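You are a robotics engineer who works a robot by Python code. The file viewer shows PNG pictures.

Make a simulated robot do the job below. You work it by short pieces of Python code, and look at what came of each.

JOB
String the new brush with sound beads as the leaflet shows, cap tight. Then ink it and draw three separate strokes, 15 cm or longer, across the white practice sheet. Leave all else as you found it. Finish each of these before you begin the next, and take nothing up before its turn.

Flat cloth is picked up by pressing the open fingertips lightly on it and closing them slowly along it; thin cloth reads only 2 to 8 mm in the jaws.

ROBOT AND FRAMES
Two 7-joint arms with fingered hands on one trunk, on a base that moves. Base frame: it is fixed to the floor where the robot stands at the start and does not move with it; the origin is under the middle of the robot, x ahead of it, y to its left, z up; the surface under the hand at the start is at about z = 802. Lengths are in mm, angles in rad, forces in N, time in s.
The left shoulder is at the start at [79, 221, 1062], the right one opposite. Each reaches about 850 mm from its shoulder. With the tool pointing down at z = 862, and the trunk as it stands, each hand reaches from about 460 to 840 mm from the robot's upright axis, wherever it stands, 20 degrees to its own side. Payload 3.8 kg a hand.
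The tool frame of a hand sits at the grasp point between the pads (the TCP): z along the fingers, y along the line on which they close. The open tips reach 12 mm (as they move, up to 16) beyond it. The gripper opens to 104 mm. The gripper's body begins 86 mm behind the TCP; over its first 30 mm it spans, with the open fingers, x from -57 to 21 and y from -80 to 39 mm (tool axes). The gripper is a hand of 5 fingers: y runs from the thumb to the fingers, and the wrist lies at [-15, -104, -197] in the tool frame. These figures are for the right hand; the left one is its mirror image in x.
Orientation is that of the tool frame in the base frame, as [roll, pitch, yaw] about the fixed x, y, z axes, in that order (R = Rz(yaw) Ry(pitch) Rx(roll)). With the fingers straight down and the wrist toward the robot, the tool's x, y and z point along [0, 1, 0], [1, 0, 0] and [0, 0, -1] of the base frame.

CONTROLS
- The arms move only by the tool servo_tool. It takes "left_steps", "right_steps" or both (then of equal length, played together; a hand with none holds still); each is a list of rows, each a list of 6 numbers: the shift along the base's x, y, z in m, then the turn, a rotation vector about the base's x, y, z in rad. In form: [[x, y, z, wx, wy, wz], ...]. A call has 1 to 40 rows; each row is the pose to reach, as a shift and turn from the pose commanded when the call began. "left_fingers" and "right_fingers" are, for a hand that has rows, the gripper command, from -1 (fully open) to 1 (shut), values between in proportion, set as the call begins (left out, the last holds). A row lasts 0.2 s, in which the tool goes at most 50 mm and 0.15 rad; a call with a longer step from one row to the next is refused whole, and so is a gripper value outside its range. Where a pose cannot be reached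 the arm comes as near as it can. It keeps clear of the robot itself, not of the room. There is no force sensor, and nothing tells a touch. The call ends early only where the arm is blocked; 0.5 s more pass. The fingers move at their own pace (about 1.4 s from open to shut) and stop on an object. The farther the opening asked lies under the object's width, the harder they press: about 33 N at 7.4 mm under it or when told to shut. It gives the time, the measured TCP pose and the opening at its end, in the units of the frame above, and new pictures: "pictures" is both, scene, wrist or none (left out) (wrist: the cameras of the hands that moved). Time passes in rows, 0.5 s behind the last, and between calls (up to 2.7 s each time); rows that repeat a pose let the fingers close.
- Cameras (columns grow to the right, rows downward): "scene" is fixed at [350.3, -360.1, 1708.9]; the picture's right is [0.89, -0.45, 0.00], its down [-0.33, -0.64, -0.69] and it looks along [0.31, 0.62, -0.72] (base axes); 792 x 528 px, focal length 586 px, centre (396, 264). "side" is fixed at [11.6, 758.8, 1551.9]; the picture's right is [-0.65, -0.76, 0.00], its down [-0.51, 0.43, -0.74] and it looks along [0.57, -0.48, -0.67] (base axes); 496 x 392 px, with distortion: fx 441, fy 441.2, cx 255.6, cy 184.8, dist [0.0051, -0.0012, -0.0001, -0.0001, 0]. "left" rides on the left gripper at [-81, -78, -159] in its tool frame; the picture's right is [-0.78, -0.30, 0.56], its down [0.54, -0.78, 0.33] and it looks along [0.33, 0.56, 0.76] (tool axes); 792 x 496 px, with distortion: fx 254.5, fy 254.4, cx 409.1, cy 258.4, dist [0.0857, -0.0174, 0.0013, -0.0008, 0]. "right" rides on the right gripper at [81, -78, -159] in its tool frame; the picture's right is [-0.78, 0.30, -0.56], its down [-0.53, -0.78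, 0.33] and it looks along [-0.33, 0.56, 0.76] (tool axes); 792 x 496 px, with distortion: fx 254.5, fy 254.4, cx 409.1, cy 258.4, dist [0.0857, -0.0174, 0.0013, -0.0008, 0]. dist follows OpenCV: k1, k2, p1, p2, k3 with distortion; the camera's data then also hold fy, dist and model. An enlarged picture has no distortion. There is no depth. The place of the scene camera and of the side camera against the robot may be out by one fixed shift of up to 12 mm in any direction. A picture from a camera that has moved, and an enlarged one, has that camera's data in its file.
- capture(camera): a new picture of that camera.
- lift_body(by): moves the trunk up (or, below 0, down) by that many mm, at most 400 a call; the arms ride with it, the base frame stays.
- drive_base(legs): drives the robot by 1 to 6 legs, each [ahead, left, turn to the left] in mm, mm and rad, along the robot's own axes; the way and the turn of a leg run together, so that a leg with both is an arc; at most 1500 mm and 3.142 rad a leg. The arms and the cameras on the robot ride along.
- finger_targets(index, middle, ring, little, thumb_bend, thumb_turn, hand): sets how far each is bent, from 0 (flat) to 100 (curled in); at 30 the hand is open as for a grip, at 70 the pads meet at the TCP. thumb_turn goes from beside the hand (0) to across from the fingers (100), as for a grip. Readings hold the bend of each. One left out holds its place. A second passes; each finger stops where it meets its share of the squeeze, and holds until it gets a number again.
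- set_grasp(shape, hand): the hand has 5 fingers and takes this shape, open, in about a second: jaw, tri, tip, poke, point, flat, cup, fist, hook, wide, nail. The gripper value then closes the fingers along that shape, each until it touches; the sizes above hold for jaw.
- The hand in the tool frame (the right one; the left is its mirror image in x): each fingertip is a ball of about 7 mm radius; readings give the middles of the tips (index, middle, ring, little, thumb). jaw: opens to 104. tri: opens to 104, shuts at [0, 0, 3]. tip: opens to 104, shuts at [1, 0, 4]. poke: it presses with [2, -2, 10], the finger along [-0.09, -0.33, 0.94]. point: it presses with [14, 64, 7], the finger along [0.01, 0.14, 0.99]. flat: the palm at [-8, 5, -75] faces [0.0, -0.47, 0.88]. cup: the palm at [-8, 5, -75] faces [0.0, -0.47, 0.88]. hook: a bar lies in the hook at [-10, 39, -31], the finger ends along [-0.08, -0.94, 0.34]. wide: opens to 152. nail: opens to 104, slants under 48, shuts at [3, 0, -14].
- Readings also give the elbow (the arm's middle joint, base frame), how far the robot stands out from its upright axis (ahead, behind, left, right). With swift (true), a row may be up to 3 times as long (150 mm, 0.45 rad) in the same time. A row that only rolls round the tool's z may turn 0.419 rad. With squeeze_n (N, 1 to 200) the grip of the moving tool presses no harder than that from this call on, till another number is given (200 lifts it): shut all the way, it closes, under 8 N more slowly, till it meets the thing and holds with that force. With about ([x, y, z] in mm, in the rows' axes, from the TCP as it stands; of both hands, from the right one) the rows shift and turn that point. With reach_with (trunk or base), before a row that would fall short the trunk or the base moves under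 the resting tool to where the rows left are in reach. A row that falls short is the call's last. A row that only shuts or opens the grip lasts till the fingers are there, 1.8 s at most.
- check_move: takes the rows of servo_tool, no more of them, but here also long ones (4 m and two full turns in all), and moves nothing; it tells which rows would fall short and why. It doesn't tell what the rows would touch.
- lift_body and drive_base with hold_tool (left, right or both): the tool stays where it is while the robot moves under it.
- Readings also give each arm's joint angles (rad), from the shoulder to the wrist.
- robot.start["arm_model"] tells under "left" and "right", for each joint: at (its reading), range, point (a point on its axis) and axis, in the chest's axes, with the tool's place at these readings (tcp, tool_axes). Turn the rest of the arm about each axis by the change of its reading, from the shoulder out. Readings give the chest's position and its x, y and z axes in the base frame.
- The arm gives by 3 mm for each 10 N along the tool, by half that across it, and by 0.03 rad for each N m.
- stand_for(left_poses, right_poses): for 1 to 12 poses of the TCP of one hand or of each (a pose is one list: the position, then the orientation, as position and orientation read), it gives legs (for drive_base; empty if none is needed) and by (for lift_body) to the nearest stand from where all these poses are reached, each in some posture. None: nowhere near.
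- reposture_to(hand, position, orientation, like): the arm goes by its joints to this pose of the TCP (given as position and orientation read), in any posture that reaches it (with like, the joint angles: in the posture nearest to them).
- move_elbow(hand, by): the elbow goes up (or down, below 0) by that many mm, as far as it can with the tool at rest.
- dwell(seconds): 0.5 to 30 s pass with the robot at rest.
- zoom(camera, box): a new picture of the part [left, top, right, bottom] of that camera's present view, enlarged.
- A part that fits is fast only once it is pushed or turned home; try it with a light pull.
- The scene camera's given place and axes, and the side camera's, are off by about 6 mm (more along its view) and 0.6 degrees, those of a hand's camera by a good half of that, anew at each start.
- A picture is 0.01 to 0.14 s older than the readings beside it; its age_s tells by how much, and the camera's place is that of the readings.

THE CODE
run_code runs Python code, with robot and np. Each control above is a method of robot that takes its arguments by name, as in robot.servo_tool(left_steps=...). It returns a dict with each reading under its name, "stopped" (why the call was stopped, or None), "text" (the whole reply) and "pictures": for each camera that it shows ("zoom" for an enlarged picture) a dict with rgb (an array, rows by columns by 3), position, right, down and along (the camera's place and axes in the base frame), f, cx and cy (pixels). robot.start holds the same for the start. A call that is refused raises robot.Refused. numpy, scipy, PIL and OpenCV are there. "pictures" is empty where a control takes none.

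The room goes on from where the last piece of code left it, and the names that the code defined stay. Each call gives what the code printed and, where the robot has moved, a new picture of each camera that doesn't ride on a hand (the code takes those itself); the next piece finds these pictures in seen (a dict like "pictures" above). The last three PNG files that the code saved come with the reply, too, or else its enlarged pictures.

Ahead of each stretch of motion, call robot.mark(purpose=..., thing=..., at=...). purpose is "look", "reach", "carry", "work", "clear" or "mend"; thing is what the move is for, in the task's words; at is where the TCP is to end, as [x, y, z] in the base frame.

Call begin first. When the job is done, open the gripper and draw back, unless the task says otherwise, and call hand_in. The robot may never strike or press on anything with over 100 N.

Request:
begin()

```text
The code runs in /workdir/runs/start0.
clock: 0.0
left_position: [362.8, 457.6, 1018.8]
left_orientation: [3.141, 0.0, 1.571]
left_opening: 103.8
left_shape: jaw
left_bend: [30.0, 30.0, 30.0, 30.0, 30.0, 97.0]
left_fingertips: [[-6.0, 57.8, 2.8], [11.2, 58.4, 3.7], [28.0, 60.3, 0.1], [43.1, 56.2, -19.3], [0.8, -58.9, 1.9]]
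left_joint angles: [0.168, 1.047, 1.016, 2.162, 1.356, -1.958, 0.141]
left_elbow: [79.0, 487.8, 934.7]
right_position: [498.3, 10.3, 1030.4]
right_orientation: [3.142, 0.001, 1.569]
right_opening: 103.7
right_shape: jaw
right_bend: [30.0, 30.0, 30.0, 30.0, 30.0, 97.0]
right_fingertips: [[5.5, 58.0, 3.2], [-10.8, 59.3, 4.1], [-27.7, 59.1, -0.3], [-42.9, 57.8, -18.4], [-0.1, -59.6, 2.3]]
right_joint angles: [1.866, 0.372, -1.131, 1.88, -2.063, 1.895, -1.841]
right_elbow: [361.6, -302.9, 1090.9]
trunk travel left (down, up): [-150.0, 306.0]
robot x, y, heading: [2.5, 5.6, -0.0]
stands out: [573.0, 316.0, 550.0, 367.0]
chest position: [41.3, 0.0, 1070.9]
chest axes: [[0.97, 0.0, -0.243], [0.0, 1.0, -0.0001], [0.243, 0.0001, 0.97]]
at 0 s; pictures: scene, side
```

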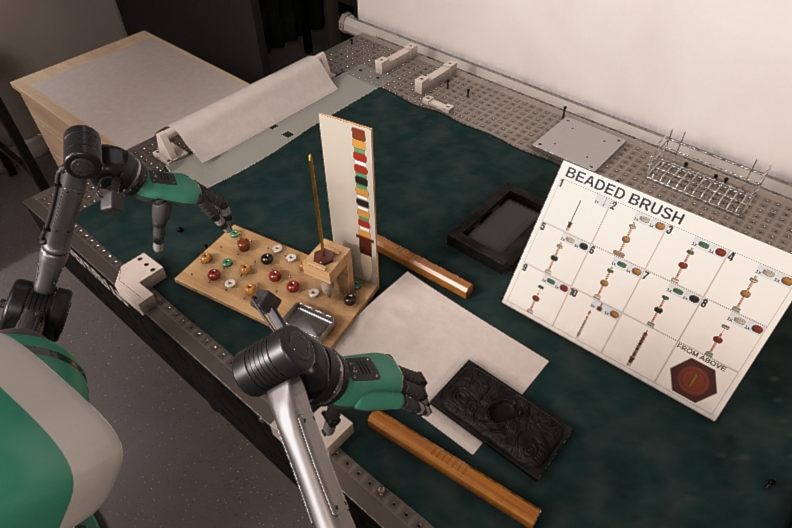

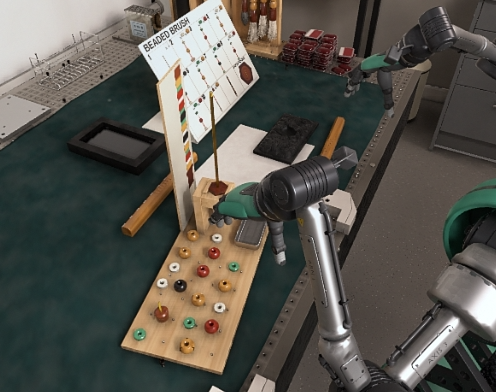

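```python
from PIL import Image
import cv2, json
print(robot.start.keys())
print(robot.start['text'][:300] if 'text' in robot.start else '')
def sv(p,name,scale=1):
    im=Image.fromarray(p['rgb'] if isinstance(p,dict) else p)
    if scale!=1: im=im.resize((int(im.width*scale),int(im.height*scale)),Image.LANCZOS)
    im.save(name)
z=robot.zoom(camera='scene',box=[495,150,792,430])
print({k:v for k,v in z['pictures']['zoom'].items() if k!='rgb'}, z['pictures']['zoom']['rgb'].shape)
sv(z['pictures']['zoom'],'a.png')
z=robot.zoom(camera='scene',box=[165,200,395,350])
sv(z['pictures']['zoom'],'b.png')
z=robot.zoom(camera='scene',box=[270,100,420,310])
sv(z['pictures']['zoom'],'c.png')
```

```text
dict_keys(['stopped', 'text', 'clock', 'left_position', 'left_orientation', 'left_opening', 'left_shape', 'left_bend', 'left_fingertips', 'left_joint angles', 'left_elbow', 'right_position', 'right_orientation', 'right_opening', 'right_shape', 'right_bend', 'right_fingertips', 'right_joint angles', 'right_elbow', 'trunk travel left (down, up)', 'robot x, y, heading', 'stands out', 'chest position', 'chest axes', 'pictures', 'arm_model'])
clock: 0.0
left_position: [362.8, 457.6, 1018.8]
left_orientation: [3.141, 0.0, 1.571]
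left_opening: 103.8
left_shape: jaw
left_bend: [30.0, 30.0, 30.0, 30.0, 30.0, 97.0]
left_fingertips: [[-6.0, 57.8, 2.8], [11.2, 58.4, 3.7], [28.0, 60.3, 0.1], [43.1, 56.2, -19.3], [0.8, -58.9, 1.9]]
left_joint ang
{'position': array([ 350.3, -360.1, 1708.9]), 'right': array([ 0.8912, -0.4537,  0.    ]), 'down': array([-0.3279, -0.6441, -0.6911]), 'along': array([ 0.3136,  0.6159, -0.7227]), 'f': 1105.5, 'cx': 45.3, 'cy': 215.0, 'age_s': 0.125} (528, 792, 3)
at 0 s; pictures: a.png, b.png, c.png
```

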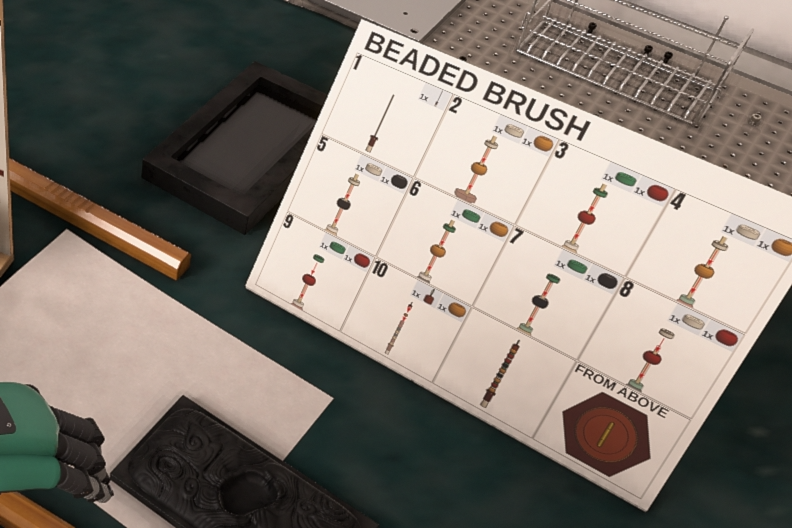

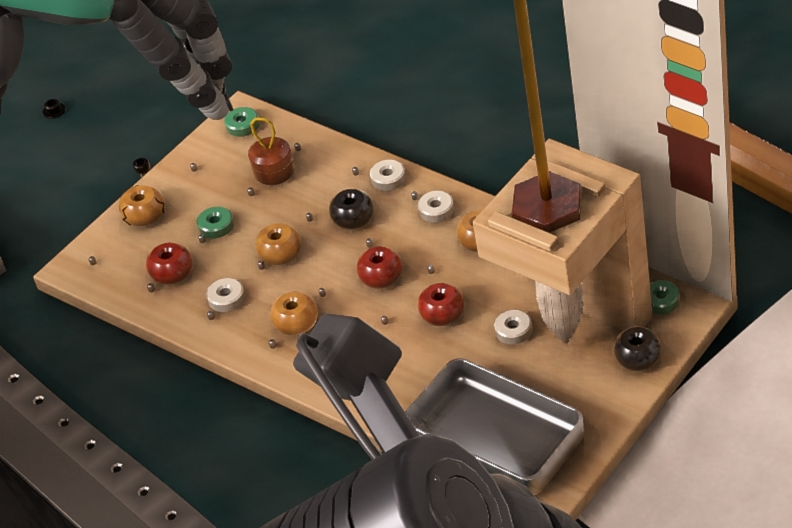

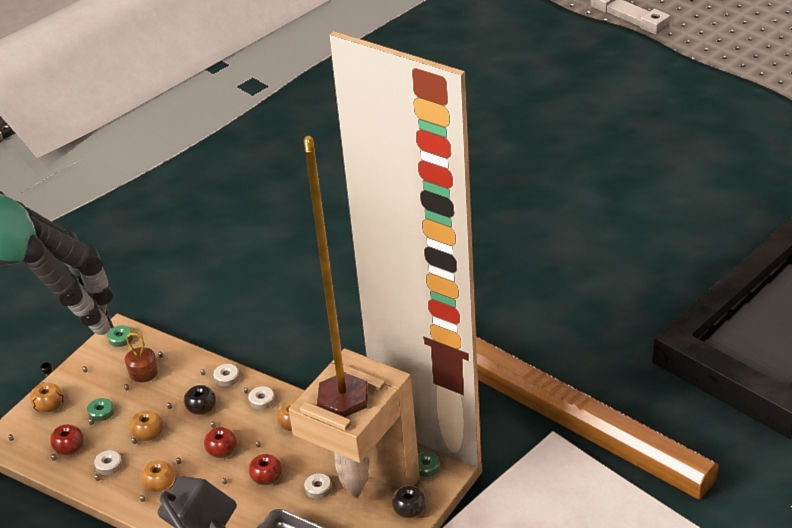

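```python
def zm(cam,box,name=None):
    z=robot.zoom(camera=cam,box=box)['pictures']['zoom']
    if name: sv(z,name)
    return z
zm('scene',[535,170,685,270],'a.png')
zm('scene',[660,195,792,310],'b.png')
zm('scene',[500,220,680,340],'c.png')
```

```text
at 0 s; pictures: a.png, b.png, c.png
```

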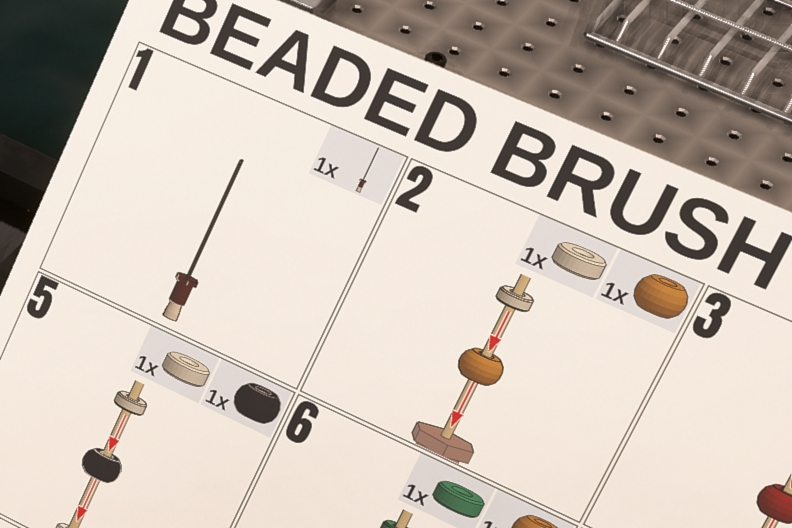

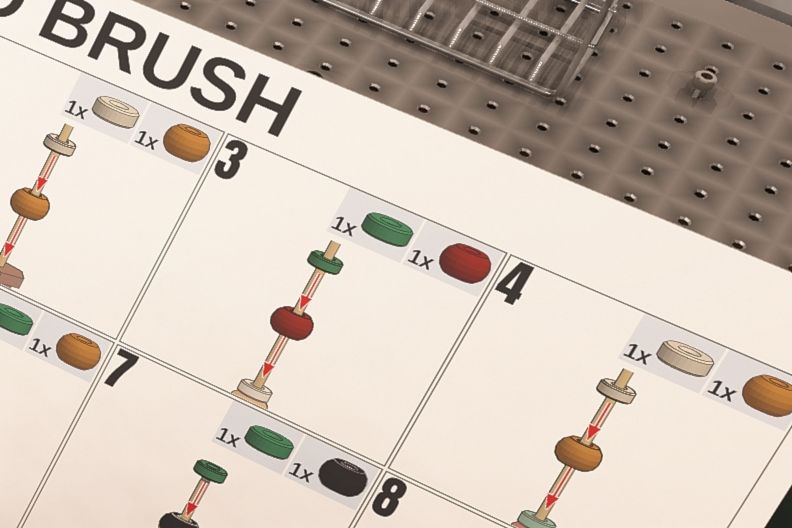

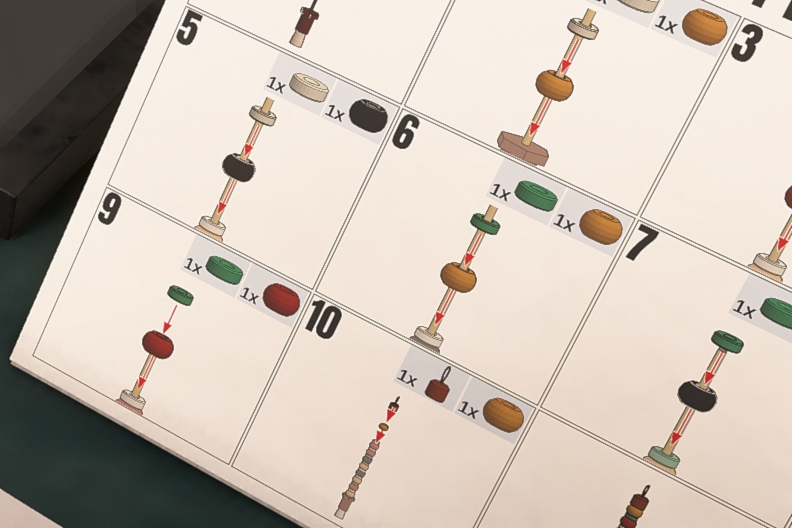

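```python
zm('scene',[580,270,792,425],'a.png')
zm('side',[110,190,290,380],'b.png')
zm('side',[130,0,310,200],'c.png')
```

```text
at 0 s; pictures: a.png, b.png, c.png
```

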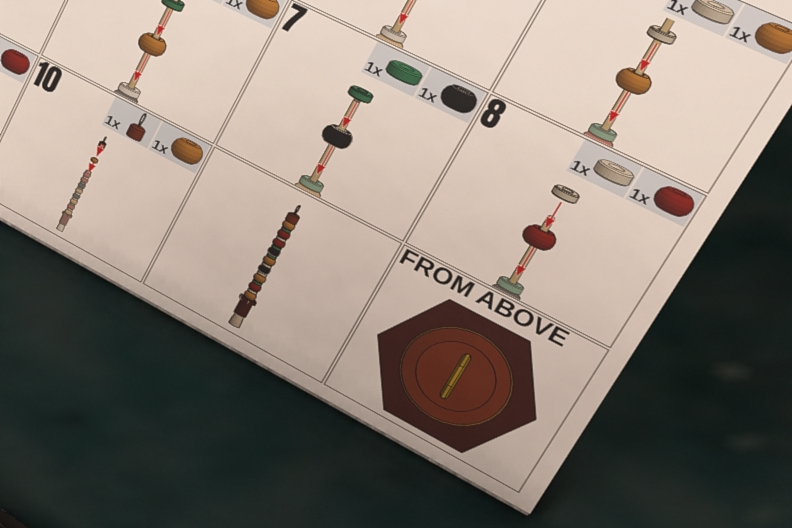

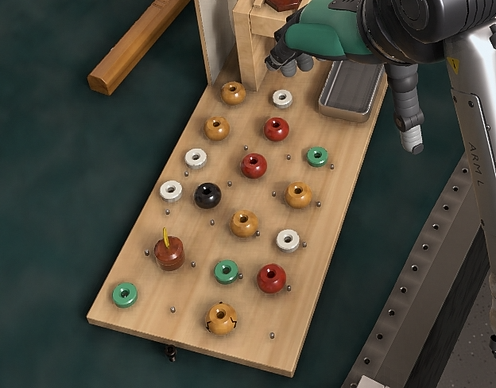

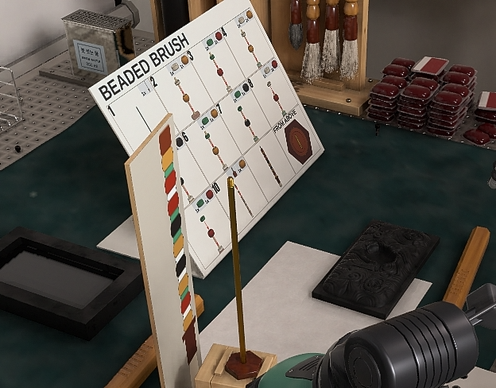

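```python
L0=robot.capture(camera='left')['pictures']['left']; R0=robot.capture(camera='right')['pictures']['right']
S0=robot.capture(camera='scene')['pictures']['scene']; D0=robot.capture(camera='side')['pictures']['side']
sv(L0,'a.png',1.5); sv(R0,'b.png',1.5)
for p in (L0,R0,S0,D0): print({k:v for k,v in p.items() if k!='rgb'})
print(robot.start['arm_model'])
```

```text
{'position': array([ 286.7,  376.4, 1177.2]), 'right': array([-0.2954, -0.7769, -0.5561]), 'down': array([-0.7778,  0.5336, -0.3322]), 'along': array([ 0.5549,  0.3343, -0.7618]), 'f': 254.5, 'cx': 409.1, 'cy': 258.4, 'fy': 254.4, 'dist': array([ 0.0857, -0.0174,  0.0013, -0.0008,  0.    ]), 'model': 'radial', 'age_s': 0.121}
{'position': array([ 419.3,   92.1, 1188.4]), 'right': array([ 0.2954, -0.776 ,  0.5572]), 'down': array([-0.7768, -0.5347, -0.3329]), 'along': array([ 0.5562, -0.3345, -0.7607]), 'f': 254.5, 'cx': 409.1, 'cy': 258.4, 'fy': 254.4, 'dist': array([ 0.0857, -0.0174,  0.0013, -0.0008,  0.    ]), 'model': 'radial', 'age_s': 0.113}
{'position': array([ 350.3, -360.1, 1708.9]), 'right': array([ 0.8912, -0.4537,  0.    ]), 'down': array([-0.3279, -0.6441, -0.6911]), 'along': array([ 0.3136,  0.6159, -0.7227]), 'f': 586.2, 'cx': 396.0, 'cy': 264.0, 'age_s': 0.125}
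{'position': array([  11.6,  758.8, 1551.9]), 'right': array([-0.6457, -0.7636,  0.    ]), 'down': array([-0.5095,  0.4309, -0.7449]), 'along': array([ 0.5687, -0.481 , -0.6672]), 'f': 441.0, 'cx': 255.6, 'cy': 184.8, 'fy': 441.2, 'dist': array([ 0.0051, -0.0012, -0.0001, -0.0001,  0.    ]), 'model': 'radial', 'age_s': 0.112}
{'left': {'at': [0.16668, 1.0479, 1.01648, 2.16194, 1.35682, -1.95739, 0.14137], 'range': [[-1.15192, 2.96706], [-0.40143, 2.56563], [-2.56563, 2.56563], [0.03491, 2.51327], [-2.86234, 2.86234], [-2.00713, 2.00713], [-3.00197, 3.00197]], 'point': [[39.7, 152.0, 0.2], [39.7, 221.0, 0.2], [46.9, 296.9, -42.9], [75.6, 486.5, -119.5], [113.9, 501.1, -18.4], [177.0, 472.1, 193.5], [219.8, 472.0, 158.9]], 'axis': [[0.0, -1.0, -0.0001], [0.9861, 0.0, 0.1662], [-0.083, -0.8664, 0.4923], [0.9142, -0.2628, -0.3084], [-0.283, 0.1304, -0.9502], [-0.0892, -0.99, -0.1093], [-0.7778, 0.0007, 0.6286]], 'slides': [False, False, False, False, False, False, False], 'tcp': [326.2, 456.9, 27.5], 'tool_axes': [[0.0007, 1.0, -0.0004], [0.9701, -0.0005, 0.2429], [0.2429, -0.0005, -0.9701]]}, 'right': {'at': [1.86576, 0.37123, -1.13028, 1.87902, -2.06228, 1.89578, -1.84097], 'range': [[-1.15192, 2.96706], [-0.40143, 2.56563], [-2.56563, 2.56563], [0.03491, 2.51327], [-2.86234, 2.86234], [-2.00713, 2.00713], [-3.00197, 3.00197]], 'point': [[39.7, -152.2, 0.2], [39.7, -221.2, 0.2], [117.8, -253.0, 23.9], [305.6, -302.2, 94.2], [323.1, -209.1, 148.1], [303.1, -5.4, 236.8], [345.9, -5.4, 202.2]], 'axis': [[0.0, -1.0, -0.0001], [0.291, 0.0001, -0.9567], [0.8916, -0.3628, 0.2711], [-0.4112, -0.3974, 0.8204], [-0.0894, 0.9132, 0.3975], [-0.6057, 0.267, -0.7495], [0.7778, 0.0001, -0.6285]], 'slides': [False, False, False, False, False, False, False], 'tcp': [452.4, 9.6, 70.8], 'tool_axes':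 [[0.0, 1.0, 0.0002], [0.97, -0.0001, 0.2429], [0.2429, 0.0002, -0.97]]}}
at 0 s; pictures: a.png, b.png
```

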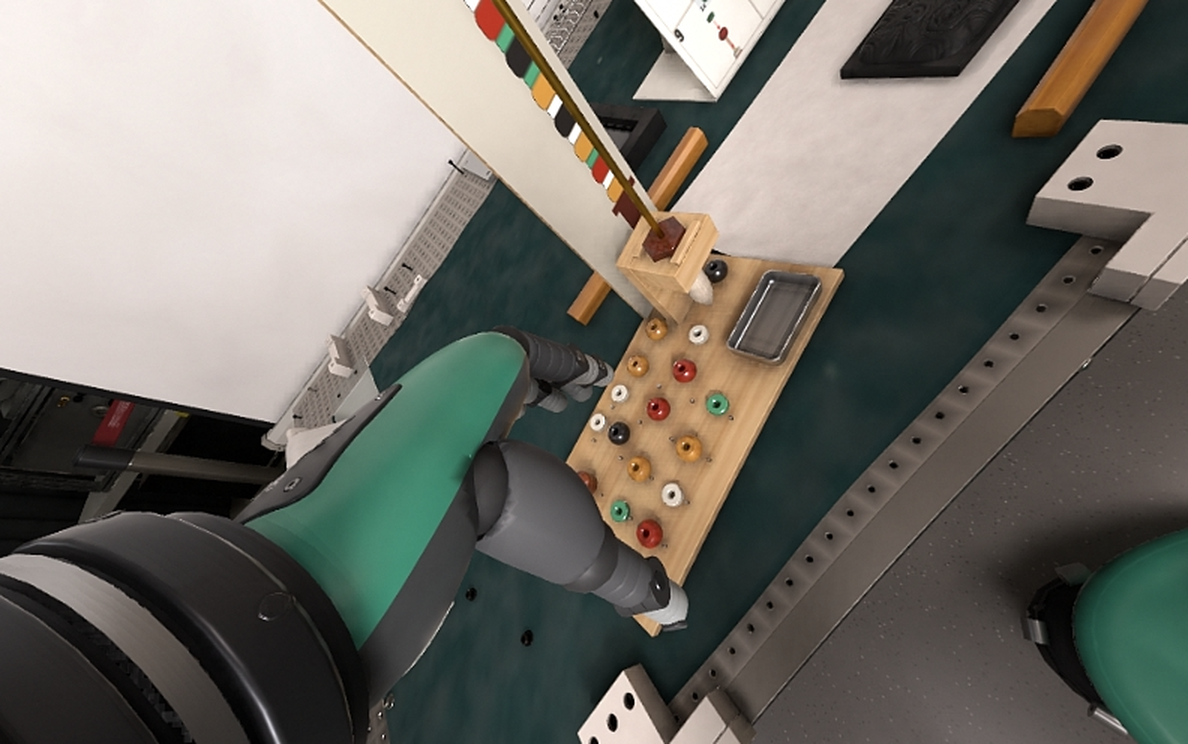

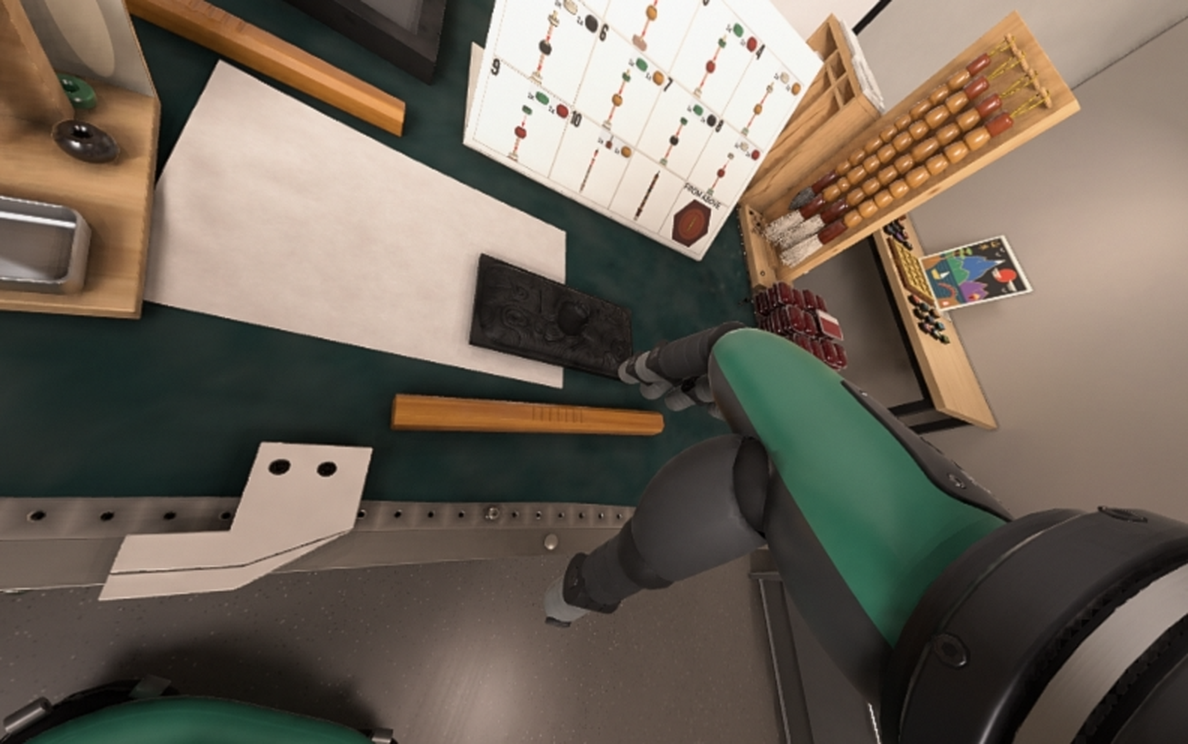

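```python
def ray(p,u,v):
    x=(u-p['cx'])/p['f']; y=(v-p['cy'])/p.get('fy',p['f'])
    if p.get('dist') is not None:
        K=np.eye(3)
        q=cv2.undistortPointsIter(np.array([[[x,y]]],float),K,np.array(p['dist'],float),None,None,(cv2.TERM_CRITERIA_COUNT|cv2.TERM_CRITERIA_EPS,50,1e-9))[0,0]
        x,y=q
    d=np.array(p['along'])+x*np.array(p['right'])+y*np.array(p['down'])
    return np.array(p['position'],float),d/np.linalg.norm(d)
def proj(p,X):
    X=np.atleast_2d(np.array(X,float))-p['position']
    z=X@p['along']; x=X@p['right']/z; y=X@p['down']/z
    if p.get('dist') is not None:
        k1,k2,p1,p2,k3=p['dist']; r2=x*x+y*y; g=1+k1*r2+k2*r2*r2+k3*r2**3
        x,y=x*g+2*p1*x*y+p2*(r2+2*x*x), y*g+p1*(r2+2*y*y)+2*p2*x*y
    o=np.stack([p['cx']+p['f']*x,p['cy']+p.get('fy',p['f'])*y],1)
    return o[0] if len(o)==1 else o
def onz(p,u,v,z):
    o,d=ray(p,u,v); return o+d*(z-o[2])/d[2]
def tri(obs):
    A=np.zeros((3,3)); b=np.zeros(3); rs=[ray(*o) for o in obs]
    for o,d in rs:
        M=np.eye(3)-np.outer(d,d); A+=M; b+=M@o
    X=np.linalg.solve(A,b)
    return X,[round(float(np.linalg.norm(np.cross(X-o,d))),2) for o,d in rs]
np.set_printoptions(precision=2,suppress=True,linewidth=160)
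ZS1=zm('scene',[170,215,302,303],'a.png')
ZS2=zm('scene',[255,230,387,318],'b.png')
ZL1=zm('left',[360,200,530,380],'c.png')
for p in (ZS1,ZS2,ZL1): print({k:v for k,v in p.items() if k!='rgb'},p['rgb'].shape)
```

```text
{'position': array([ 350.3, -360.1, 1708.9]), 'right': array([ 0.89, -0.45,  0.  ]), 'down': array([-0.33, -0.64, -0.69]), 'along': array([ 0.31,  0.62, -0.72]), 'f': 3517.4, 'cx': 1356.0, 'cy': 294.0, 'age_s': 0.125} (528, 792, 3)
{'position': array([ 350.3, -360.1, 1708.9]), 'right': array([ 0.89, -0.45,  0.  ]), 'down': array([-0.33, -0.64, -0.69]), 'along': array([ 0.31,  0.62, -0.72]), 'f': 3517.4, 'cx': 846.0, 'cy': 204.0, 'age_s': 0.125} (528, 792, 3)
{'position': array([ 286.7,  376.4, 1177.2]), 'right': array([-0.3 , -0.78, -0.56]), 'down': array([-0.78,  0.53, -0.33]), 'along': array([ 0.55,  0.33, -0.76]), 'f': 715.2, 'cx': 297.7, 'cy': 163.3, 'age_s': 0.121} (498, 792, 3)
at 0 s; pictures: a.png, b.png, c.png
```

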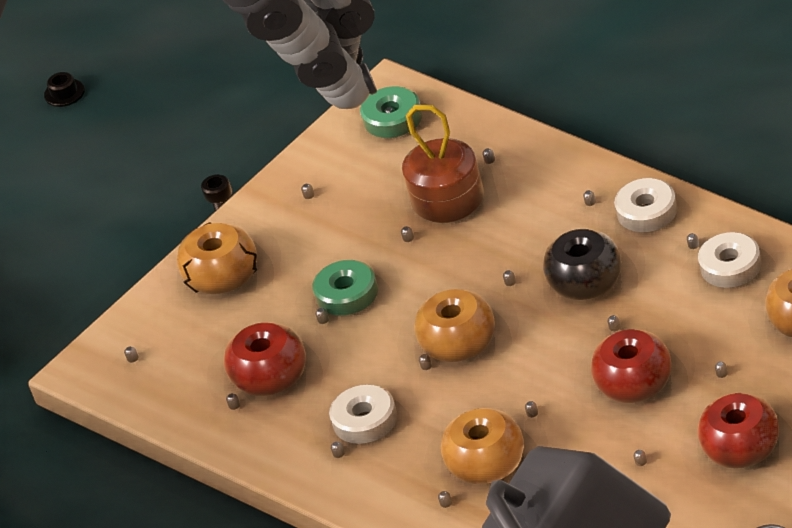

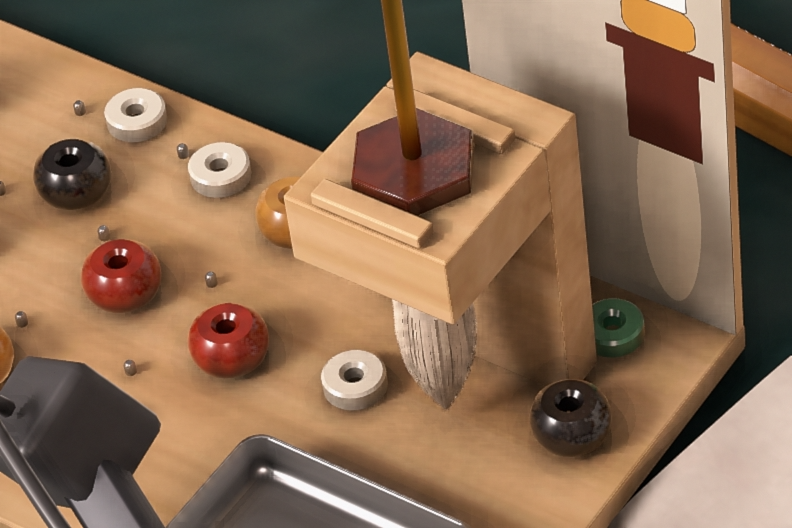

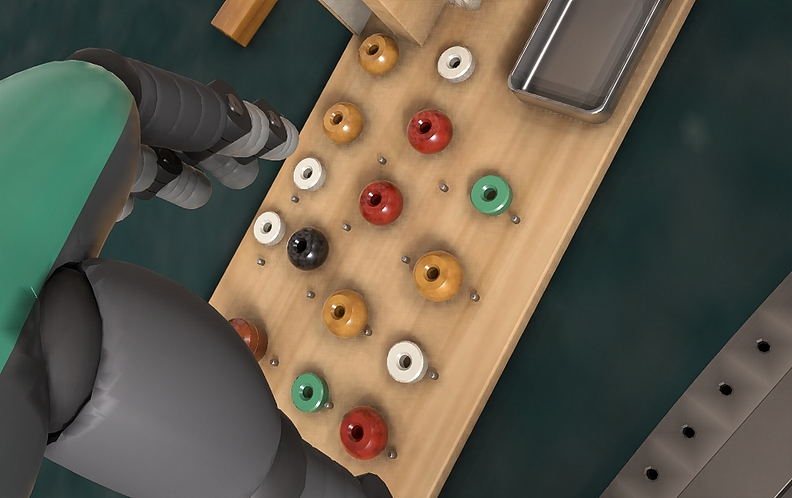

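```python
ZD1=zm('side',[120,280,245,378]); sv(ZD1,'a.png',2)
ZD2=zm('side',[160,205,280,300]); sv(ZD2,'b.png',2)
ZL2=zm('left',[390,110,560,260]); sv(ZL2,'c.png',1.5)
for p in (ZD1,ZD2,ZL2): print({k:v for k,v in p.items() if k!='rgb'},p['rgb'].shape)
```

```text
{'position': array([  11.6,  758.8, 1551.9]), 'right': array([-0.65, -0.76,  0.  ]), 'down': array([-0.51,  0.43, -0.74]), 'along': array([ 0.57, -0.48, -0.67]), 'f': 1747.4, 'cx': 537.4, 'cy': -376.9, 'age_s': 0.112} (388, 496, 3)
{'position': array([  11.6,  758.8, 1551.9]), 'right': array([-0.65, -0.76,  0.  ]), 'down': array([-0.51,  0.43, -0.74]), 'along': array([ 0.57, -0.48, -0.67]), 'f': 1802.5, 'cx': 393.4, 'cy': -82.8, 'age_s': 0.112} (388, 496, 3)
{'position': array([ 286.7,  376.4, 1177.2]), 'right': array([-0.3 , -0.78, -0.56]), 'down': array([-0.78,  0.53, -0.33]), 'along': array([ 0.55,  0.33, -0.76]), 'f': 865.6, 'cx': 178.1, 'cy': 492.7, 'age_s': 0.121} (498, 792, 3)
at 0 s; pictures: a.png, b.png, c.png
```

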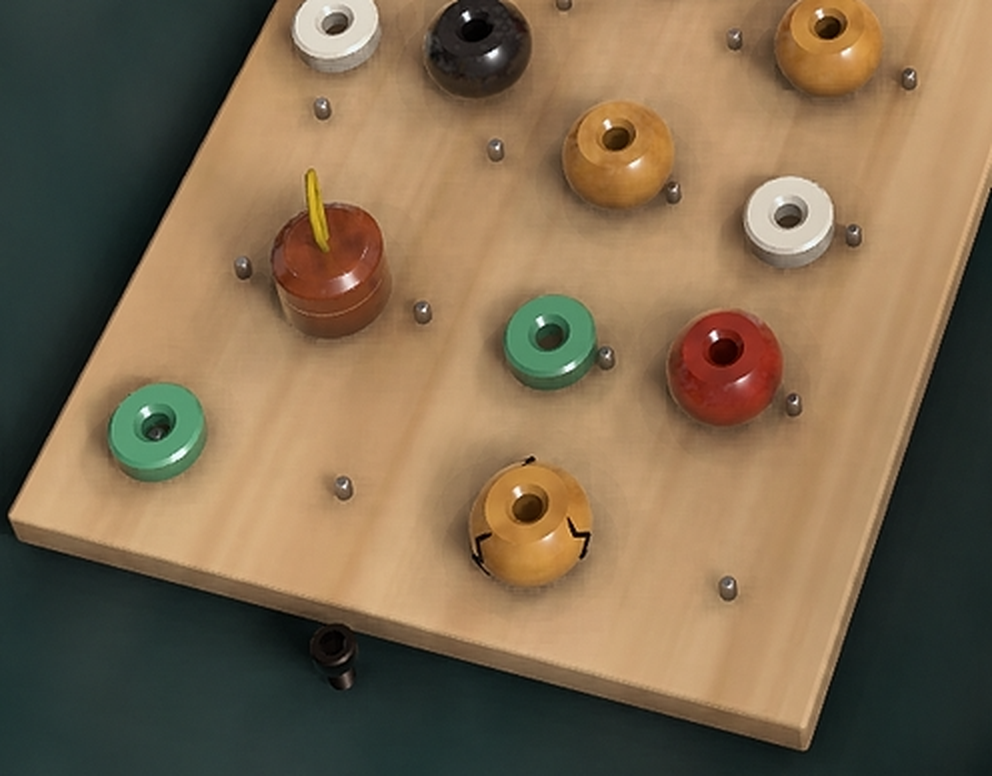

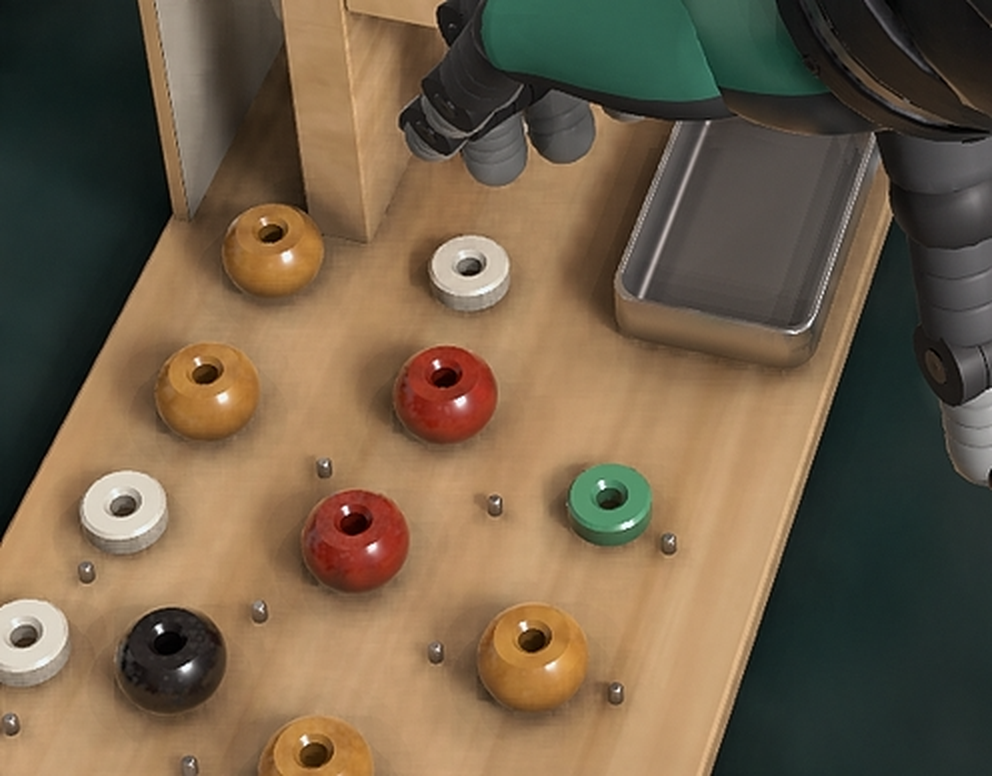

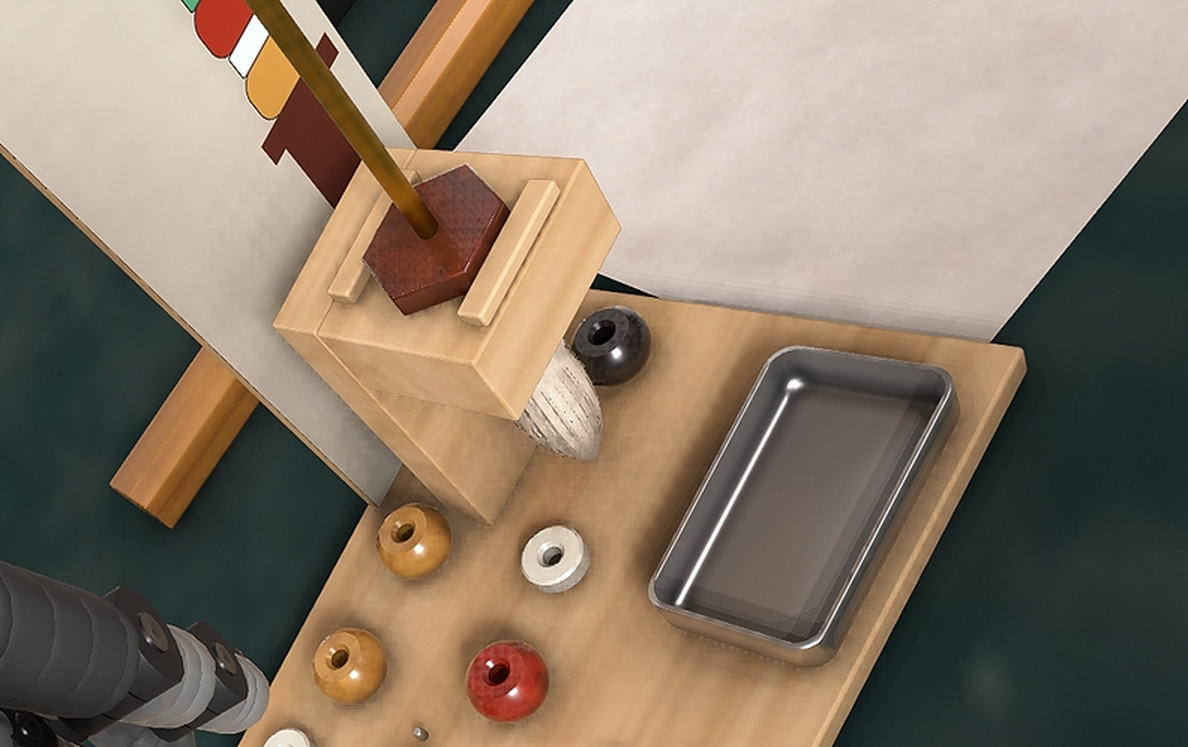

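```python
ZS3=zm('scene',[280,105,412,193],'a.png')
ZD3=zm('side',[145,50,265,145]); sv(ZD3,'b.png',2)
ZR1=zm('right',[0,0,170,220]); sv(ZR1,'c.png',1.5)
for p in (ZS3,ZD3,ZR1): print({k:v for k,v in p.items() if k!='rgb'},p['rgb'].shape)
```

```text
{'position': array([ 350.3, -360.1, 1708.9]), 'right': array([ 0.89, -0.45,  0.  ]), 'down': array([-0.33, -0.64, -0.69]), 'along': array([ 0.31,  0.62, -0.72]), 'f': 3517.4, 'cx': 696.0, 'cy': 954.0, 'age_s': 0.125} (528, 792, 3)
{'position': array([  11.6,  758.8, 1551.9]), 'right': array([-0.65, -0.76,  0.  ]), 'down': array([-0.51,  0.43, -0.74]), 'along': array([ 0.57, -0.48, -0.67]), 'f': 1802.5, 'cx': 454.6, 'cy': 550.3, 'age_s': 0.112} (388, 496, 3)
{'position': array([ 419.3,   92.1, 1188.4]), 'right': array([ 0.3 , -0.78,  0.56]), 'down': array([-0.78, -0.53, -0.33]), 'along': array([ 0.56, -0.33, -0.76]), 'f': 628.0, 'cx': 959.2, 'cy': 585.3, 'age_s': 0.113} (498, 792, 3)
at 0 s; pictures: a.png, b.png, c.png
```

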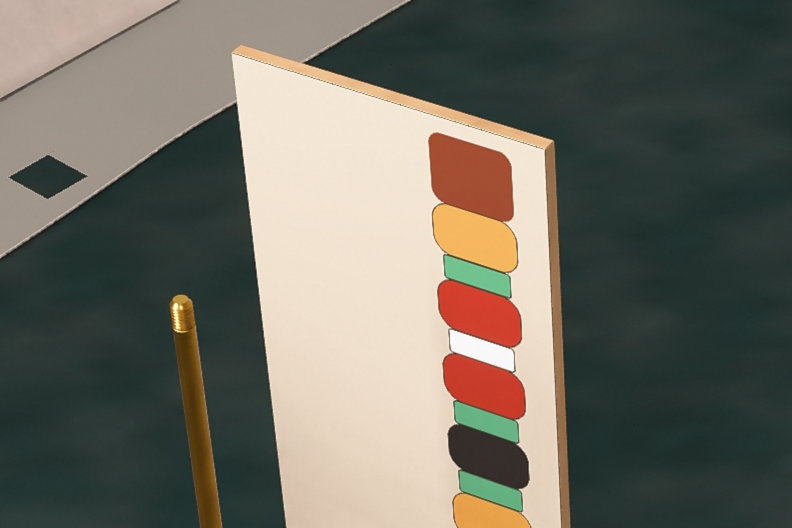

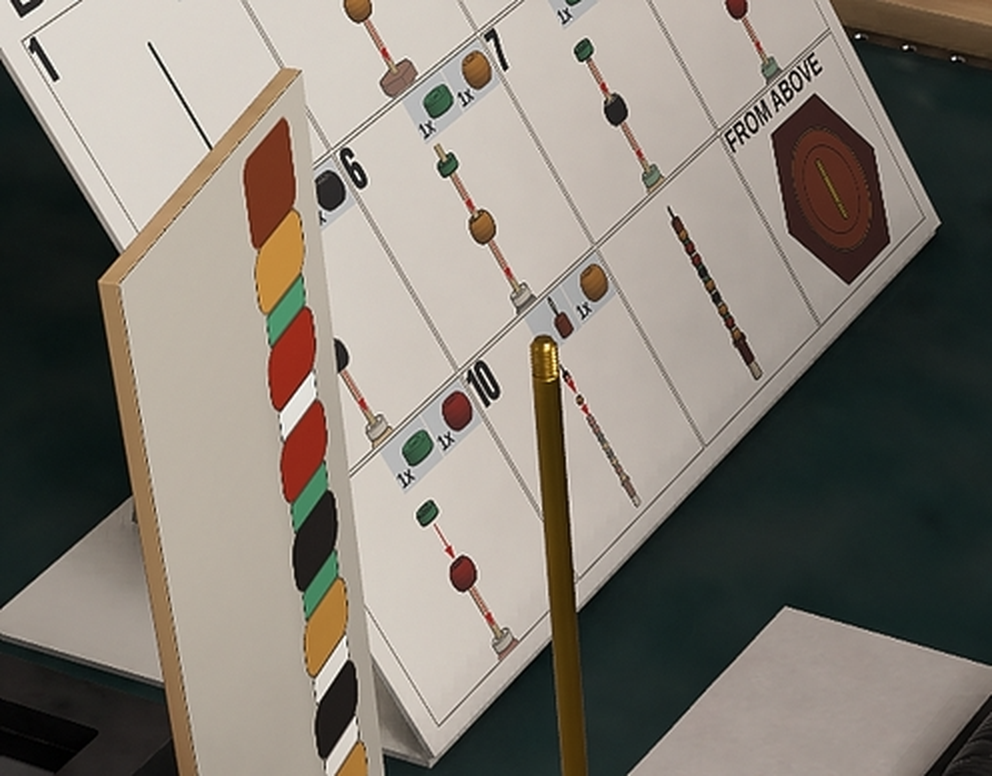

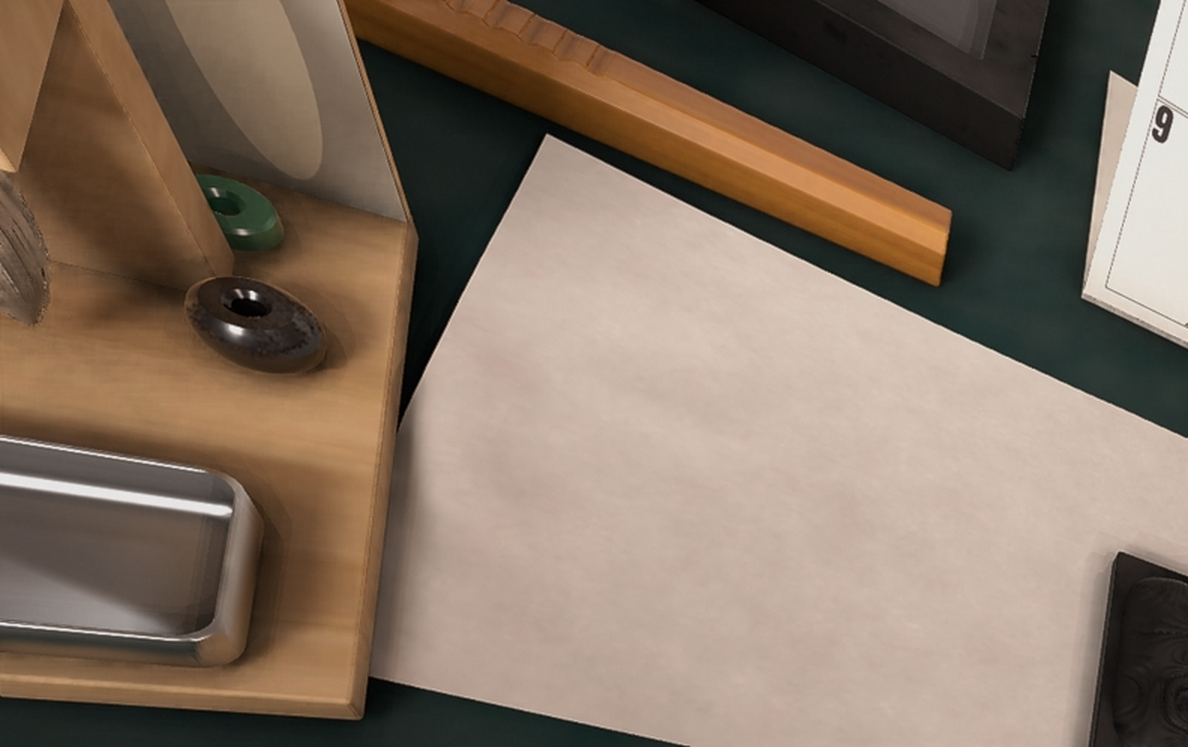

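```python
from scipy.optimize import least_squares
from scipy.spatial.transform import Rotation as Rot
OB=[] # (name, camid, pic, u, v)
def add(cam,p,s,d):
    for k,(u,v) in d.items(): OB.append((k,cam,p,u/s,v/s))
add('scene',ZS1,1,dict(G1=(389,105),Ac=(209,243),G2=(343,281),R1=(259,343),A1=(449,310),W1=(362,407),A2=(477,430),K1=(577,248),W2=(645,198),W3=(729,253),R2=(626,350),R3=(733,415),bNL=(29,382),bFL=(385,59),cap=(440,157)))
add('scene',ZS2,1,dict(W4=(353,373),K2=(569,402),G4=(618,320),rod0=(411,153),hNR=(446,263),hNL=(285,195),hFR=(575,114),hFL=(417,52),hNRb=(455,323),hNLb=(294,257),cardRb=(735,333)))
add('side',ZD1,2,dict(G1=(156,424),Ac=(528,505),G2=(550,334),R1=(725,348),W1=(789,213),A1=(617,136),A2=(829,25),K1=(475,27),W2=(336,22),bNL=(807,728),bFL=(10,514),cap=(327,243)))
add('side',ZD2,2,dict(A4=(271,232),A3=(205,372),W4=(469,264),R3=(445,375),W3=(123,504),R2=(354,520),G3=(610,496),postNL=(367,242),cardLb=(189,220)))
add('left',ZL1,1,dict(A4=(372,49),W4=(454,62),A3=(337,118),R3=(424,127),W3=(308,173),R2=(374,200),G3=(489,193),W2=(267,227),K1=(301,246),A2=(431,273),A1=(338,313),W1=(405,361),G2=(307,392),R1=(356,432)))
add('left',ZL2,1.5,dict(K2=(602,333),rod0=(426,230),hNR=(583,159),hNL=(473,362),hFL=(274,326),hNRb=(621,229),hNLb=(517,421),postNL=(490,527),cardLb=(380,506),bNR=(1022,347)))
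add('scene',ZS3,1,dict(tip=(180,299),cardLt=(232,53),cardRt=(545,149)))
add('side',ZD3,2,dict(tip=(543,340),cardLt=(120,287),cardRt=(302,70)))
add('right',ZR1,1.5,dict(K2=(245,303),G4=(222,201),cardRb=(405,221),bNR=(352,706),shFL=(547,134),hNRb=(15,170)))
add('scene',S0,1,dict(shFL=(409,272),shFR=(549,361),shNR=(474,453)))
add('right',R0,1.5,dict(shFR=(566,231),shNR=(562,387)))
def adj(p,c):
    q=dict(p); Rm=Rot.from_rotvec(c[3:]).as_matrix()
    q['position']=np.array(p['position'])+c[:3]
    for k in('right','down','along'): q[k]=Rm@np.array(p[k])
    return q
names=sorted({o[0] for o in OB}); cams=['scene','side','left','right']
X0={n:tri([(o[2],o[3],o[4]) for o in OB if o[0]==n])[0] for n in names}
sig={'scene':(6,.008),'side':(6,.008),'left':(2.5,.004),'right':(2.5,.004)}
def res(x):
    C=x[:24].reshape(4,6); P=x[24:].reshape(-1,3); r=[]
    for n,c,p,u,v in OB:
        o,d=ray(adj(p,C[cams.index(c)]),u,v); r+=list(np.cross(P[names.index(n)]-o,d)/0.4)
    for i,c in enumerate(cams): r+=list(C[i,:3]/sig[c][0])+list(C[i,3:]/sig[c][1])
    return np.array(r)
s=least_squares(res,np.r_[np.zeros(24),np.array([X0[n] for n in names]).ravel()],loss='soft_l1',x_scale='jac')
CC=dict(zip(cams,s.x[:24].reshape(4,6))); PT=dict(zip(names,s.x[24:].reshape(-1,3)))
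for c in cams: print(c,CC[c][:3],np.degrees(CC[c][3:]))
for n in names: print(n,PT[n],tri([(adj(o[2],CC[o[1]]),o[3],o[4]) for o in OB if o[0]==n])[1])
```

```text
scene [-4.29  3.79 -5.6 ] [ 0.53 -0.02  0.45]
side [-9.7   5.34  5.14] [-0.01  0.07 -0.47]
left [ 0.76 -3.52  2.75] [-0.03 -0.23  0.04]
right [ 0.8   0.83 -2.64] [-0.22  0.28 -0.04]
A1 [438.66 532.71 836.67] [0.31, 0.33, 0.46]
A2 [431.29 474.34 836.68] [0.17, 0.13, 0.29]
A3 [551.19 487.97 836.44] [0.15, 0.15]
A4 [578.98 448.25 837.68] [0.27, 0.27]
Ac [373.39 602.11 836.6 ] [0.44, 0.44]
G1 [449.85 653.19 827.84] [0.01, 0.01]
G2 [410.68 572.3  827.34] [0.07, 0.06, 0.01]
G3 [458.32 429.59 827.17] [0.13, 0.13]
G4 [633.17 399.46 820.06] [0.04, 0.04]
K1 [487.25 541.01 837.03] [0.15, 0.2, 0.2]
K2 [598.52 358.77 837.46] [0.09, 0.03, 0.11]
R1 [376.62 546.45 836.54] [0.12, 0.03, 0.15]
R2 [487.   486.81 837.15] [0.29, 0.27, 0.28]
R3 [509.55 442.1  837.12] [0.29, 0.1, 0.22]
W1 [400.35 510.64 827.18] [0.21, 0.07, 0.26]
W2 [517.94 563.82 827.76] [0.25, 0.25, 0.06]
W3 [535.56 523.98 827.53] [0.33, 0.11, 0.42]
W4 [542.37 410.43 828.01] [0.04, 0.1, 0.08]
bFL [456.5  687.96 819.94] [0.08, 0.08]
bNL [301.66 581.67 819.01] [0.32, 0.32]
bNR [515.69 270.57 819.48] [0.11, 0.11]
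cap [456.61 602.11 841.61] [0.4, 0.4]
cardLb [610.83 455.16 820.08] [0.11, 0.11]
cardLt [ 608.06  455.75 1188.11] [0.18, 0.18]
cardRb [666.52 376.86 818.46] [0.46, 0.46]
cardRt [ 664.2   373.92 1188.79] [0.03, 0.03]
hFL [584.52 432.35 937.64] [0.22, 0.22]
hFR [ 122.49 -964.39 2332.02] [0.0]
hNL [525.04 391.04 938.08] [0.09, 0.09]
hNLb [524.76 391.39 910.63] [0.1, 0.1]
hNR [558.23 342.71 937.93] [0.05, 0.05]
hNRb [558.94 342.87 910.38] [0.38, 0.47, 0.4]
postNL [571.25 423.76 821.94] [0.05, 0.05]
rod0 [563.86 382.82 946.66] [0.37, 0.37]
shFL [748.54 396.   802.54] [0.36, 0.36]
shFR [874.68  78.63 803.41] [0.33, 0.33]
shNR [655.35 -13.3  802.93] [0.42, 0.42]
tip [ 563.26  382.96 1167.93] [0.07, 0.07]
at 0 s; pictures: none, as the robot has not moved
```

```python
def A(p,cam): return adj(p,CC[cam])
print(onz(A(ZS2,'scene'),618,320,827.5), onz(A(ZR1,'right'),222/1.5,201/1.5,827.5))
e1=PT['bNR']-PT['bNL']; e1[2]=0; e1/=np.linalg.norm(e1); ez=np.array([0,0,1.]); e2=np.cross(ez,e1)
print(e1,e2,np.degrees(np.arctan2(e2[1],e2[0])))
ROD=np.array([563.5,382.9,0])
def B(X): X=np.array(X)-ROD; return np.array([X@e1,X@e2,X[2]])
def Wd(a,b,z): return ROD+a*e1+b*e2+z*ez
for n in names: print(n,B(PT[n]))
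print('G4',B(onz(A(ZS2,'scene'),618,320,827.5)), B(onz(A(ZR1,'right'),222/1.5,201/1.5,827.5)))
print('postNR',B(onz(A(ZS2,'scene'),570,384,819.5)),B(onz(A(ZR1,'right'),215/1.5,285/1.5,819.5)),'postFR',B(onz(A(ZS2,'scene'),596,364,819.5)),B(onz(A(ZR1,'right'),234/1.5,262/1.5,819.5)), 'hFR',B(onz(A(ZS2,'scene'),575,114,938)))
def topview(p,z,a0,a1,b0,b1,s=3):
    aa,bb=np.meshgrid(np.arange(a0,a1,1/s),np.arange(b1,b0,-1/s))
    X=ROD+aa[...,None]*e1+bb[...,None]*e2+z*ez
    uv=proj(p,X.reshape(-1,3)).reshape(aa.shape+(2,)).astype(np.float32)
    return cv2.remap(p['rgb'],uv[...,0],uv[...,1],cv2.INTER_CUBIC)
sv(topview(A(S0,'scene'),802.5,-350,550,-300,450,1.2),'a.png')
G=zm('scene',[335,265,379,305]); sv(G,'b.png')
G=zm('right',[20,30,100,120]); sv(G,'c.png')
```

```text
[630.75 393.05 827.5 ] [628.86 393.28 827.5 ]
[ 0.57 -0.82  0.  ] [ 0.82  0.57 -0.  ] 34.52752775830592
A1 [-194.18  -17.93  836.67]
A2 [-150.27  -57.09  836.68]
A3 [-93.54  49.41 836.44]
A4 [-45.07  49.79 837.68]
Ac [-288.35  -32.38  836.6 ]
G1 [-287.1    59.57  827.84]
G2 [-242.66  -18.54  827.34]
G3 [-98.08 -60.19 827.17]
G4 [ 25.84  66.79 820.06]
K1 [-173.47   26.8   837.03]
K2 [ 39.73  15.17 837.46]
R1 [-240.67  -61.26  836.54]
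R2 [-128.97   -4.13  837.15]
R3 [-79.35 -10.89 837.12]
W1 [-197.71  -62.01  827.18]
W2 [-174.88   65.01  827.76]
W3 [-132.07   56.95  827.53]
W4 [-34.65  -1.8  828.01]
bFL [-311.98   84.76  819.94]
bNL [-312.17 -103.05  819.01]
bNR [  65.44 -103.05  819.48]
cap [-241.19   36.19  841.61]
cardLb [-32.71  79.95 820.08]
cardLt [ -34.76   78.   1188.11]
cardRb [ 63.37  81.45 818.46]
cardRt [  64.48   77.87 1188.79]
hFL [-28.83  45.35 937.64]
hFR [  860.01 -1126.98  2332.02]
hNL [-28.51 -27.07 938.08]
hNLb [-28.96 -27.11 910.63]
hNR [ 30.13 -27.12 937.93]
hNRb [ 30.4  -26.45 910.38]
postNL [-29.27  29.54 821.94]
rod0 [  0.27   0.25 946.66]
shFL [ 94.09 159.88 802.54]
shFR [427.06  83.91 803.41]
shNR [ 378.47 -148.89  802.93]
tip [  -0.19   -0.16 1167.93]
G4 [ 29.75  61.15 827.5 ] [ 28.49  59.73 827.5 ]
postNR [ 26.65  34.8  819.5 ] [ 27.32  34.61 819.5 ] postFR [ 29.56  46.58 819.5 ] [ 30.05  45.01 819.5 ] hFR [ 30.15  45.52 938.  ]
at 0 s; pictures: a.png, b.png, c.png
```

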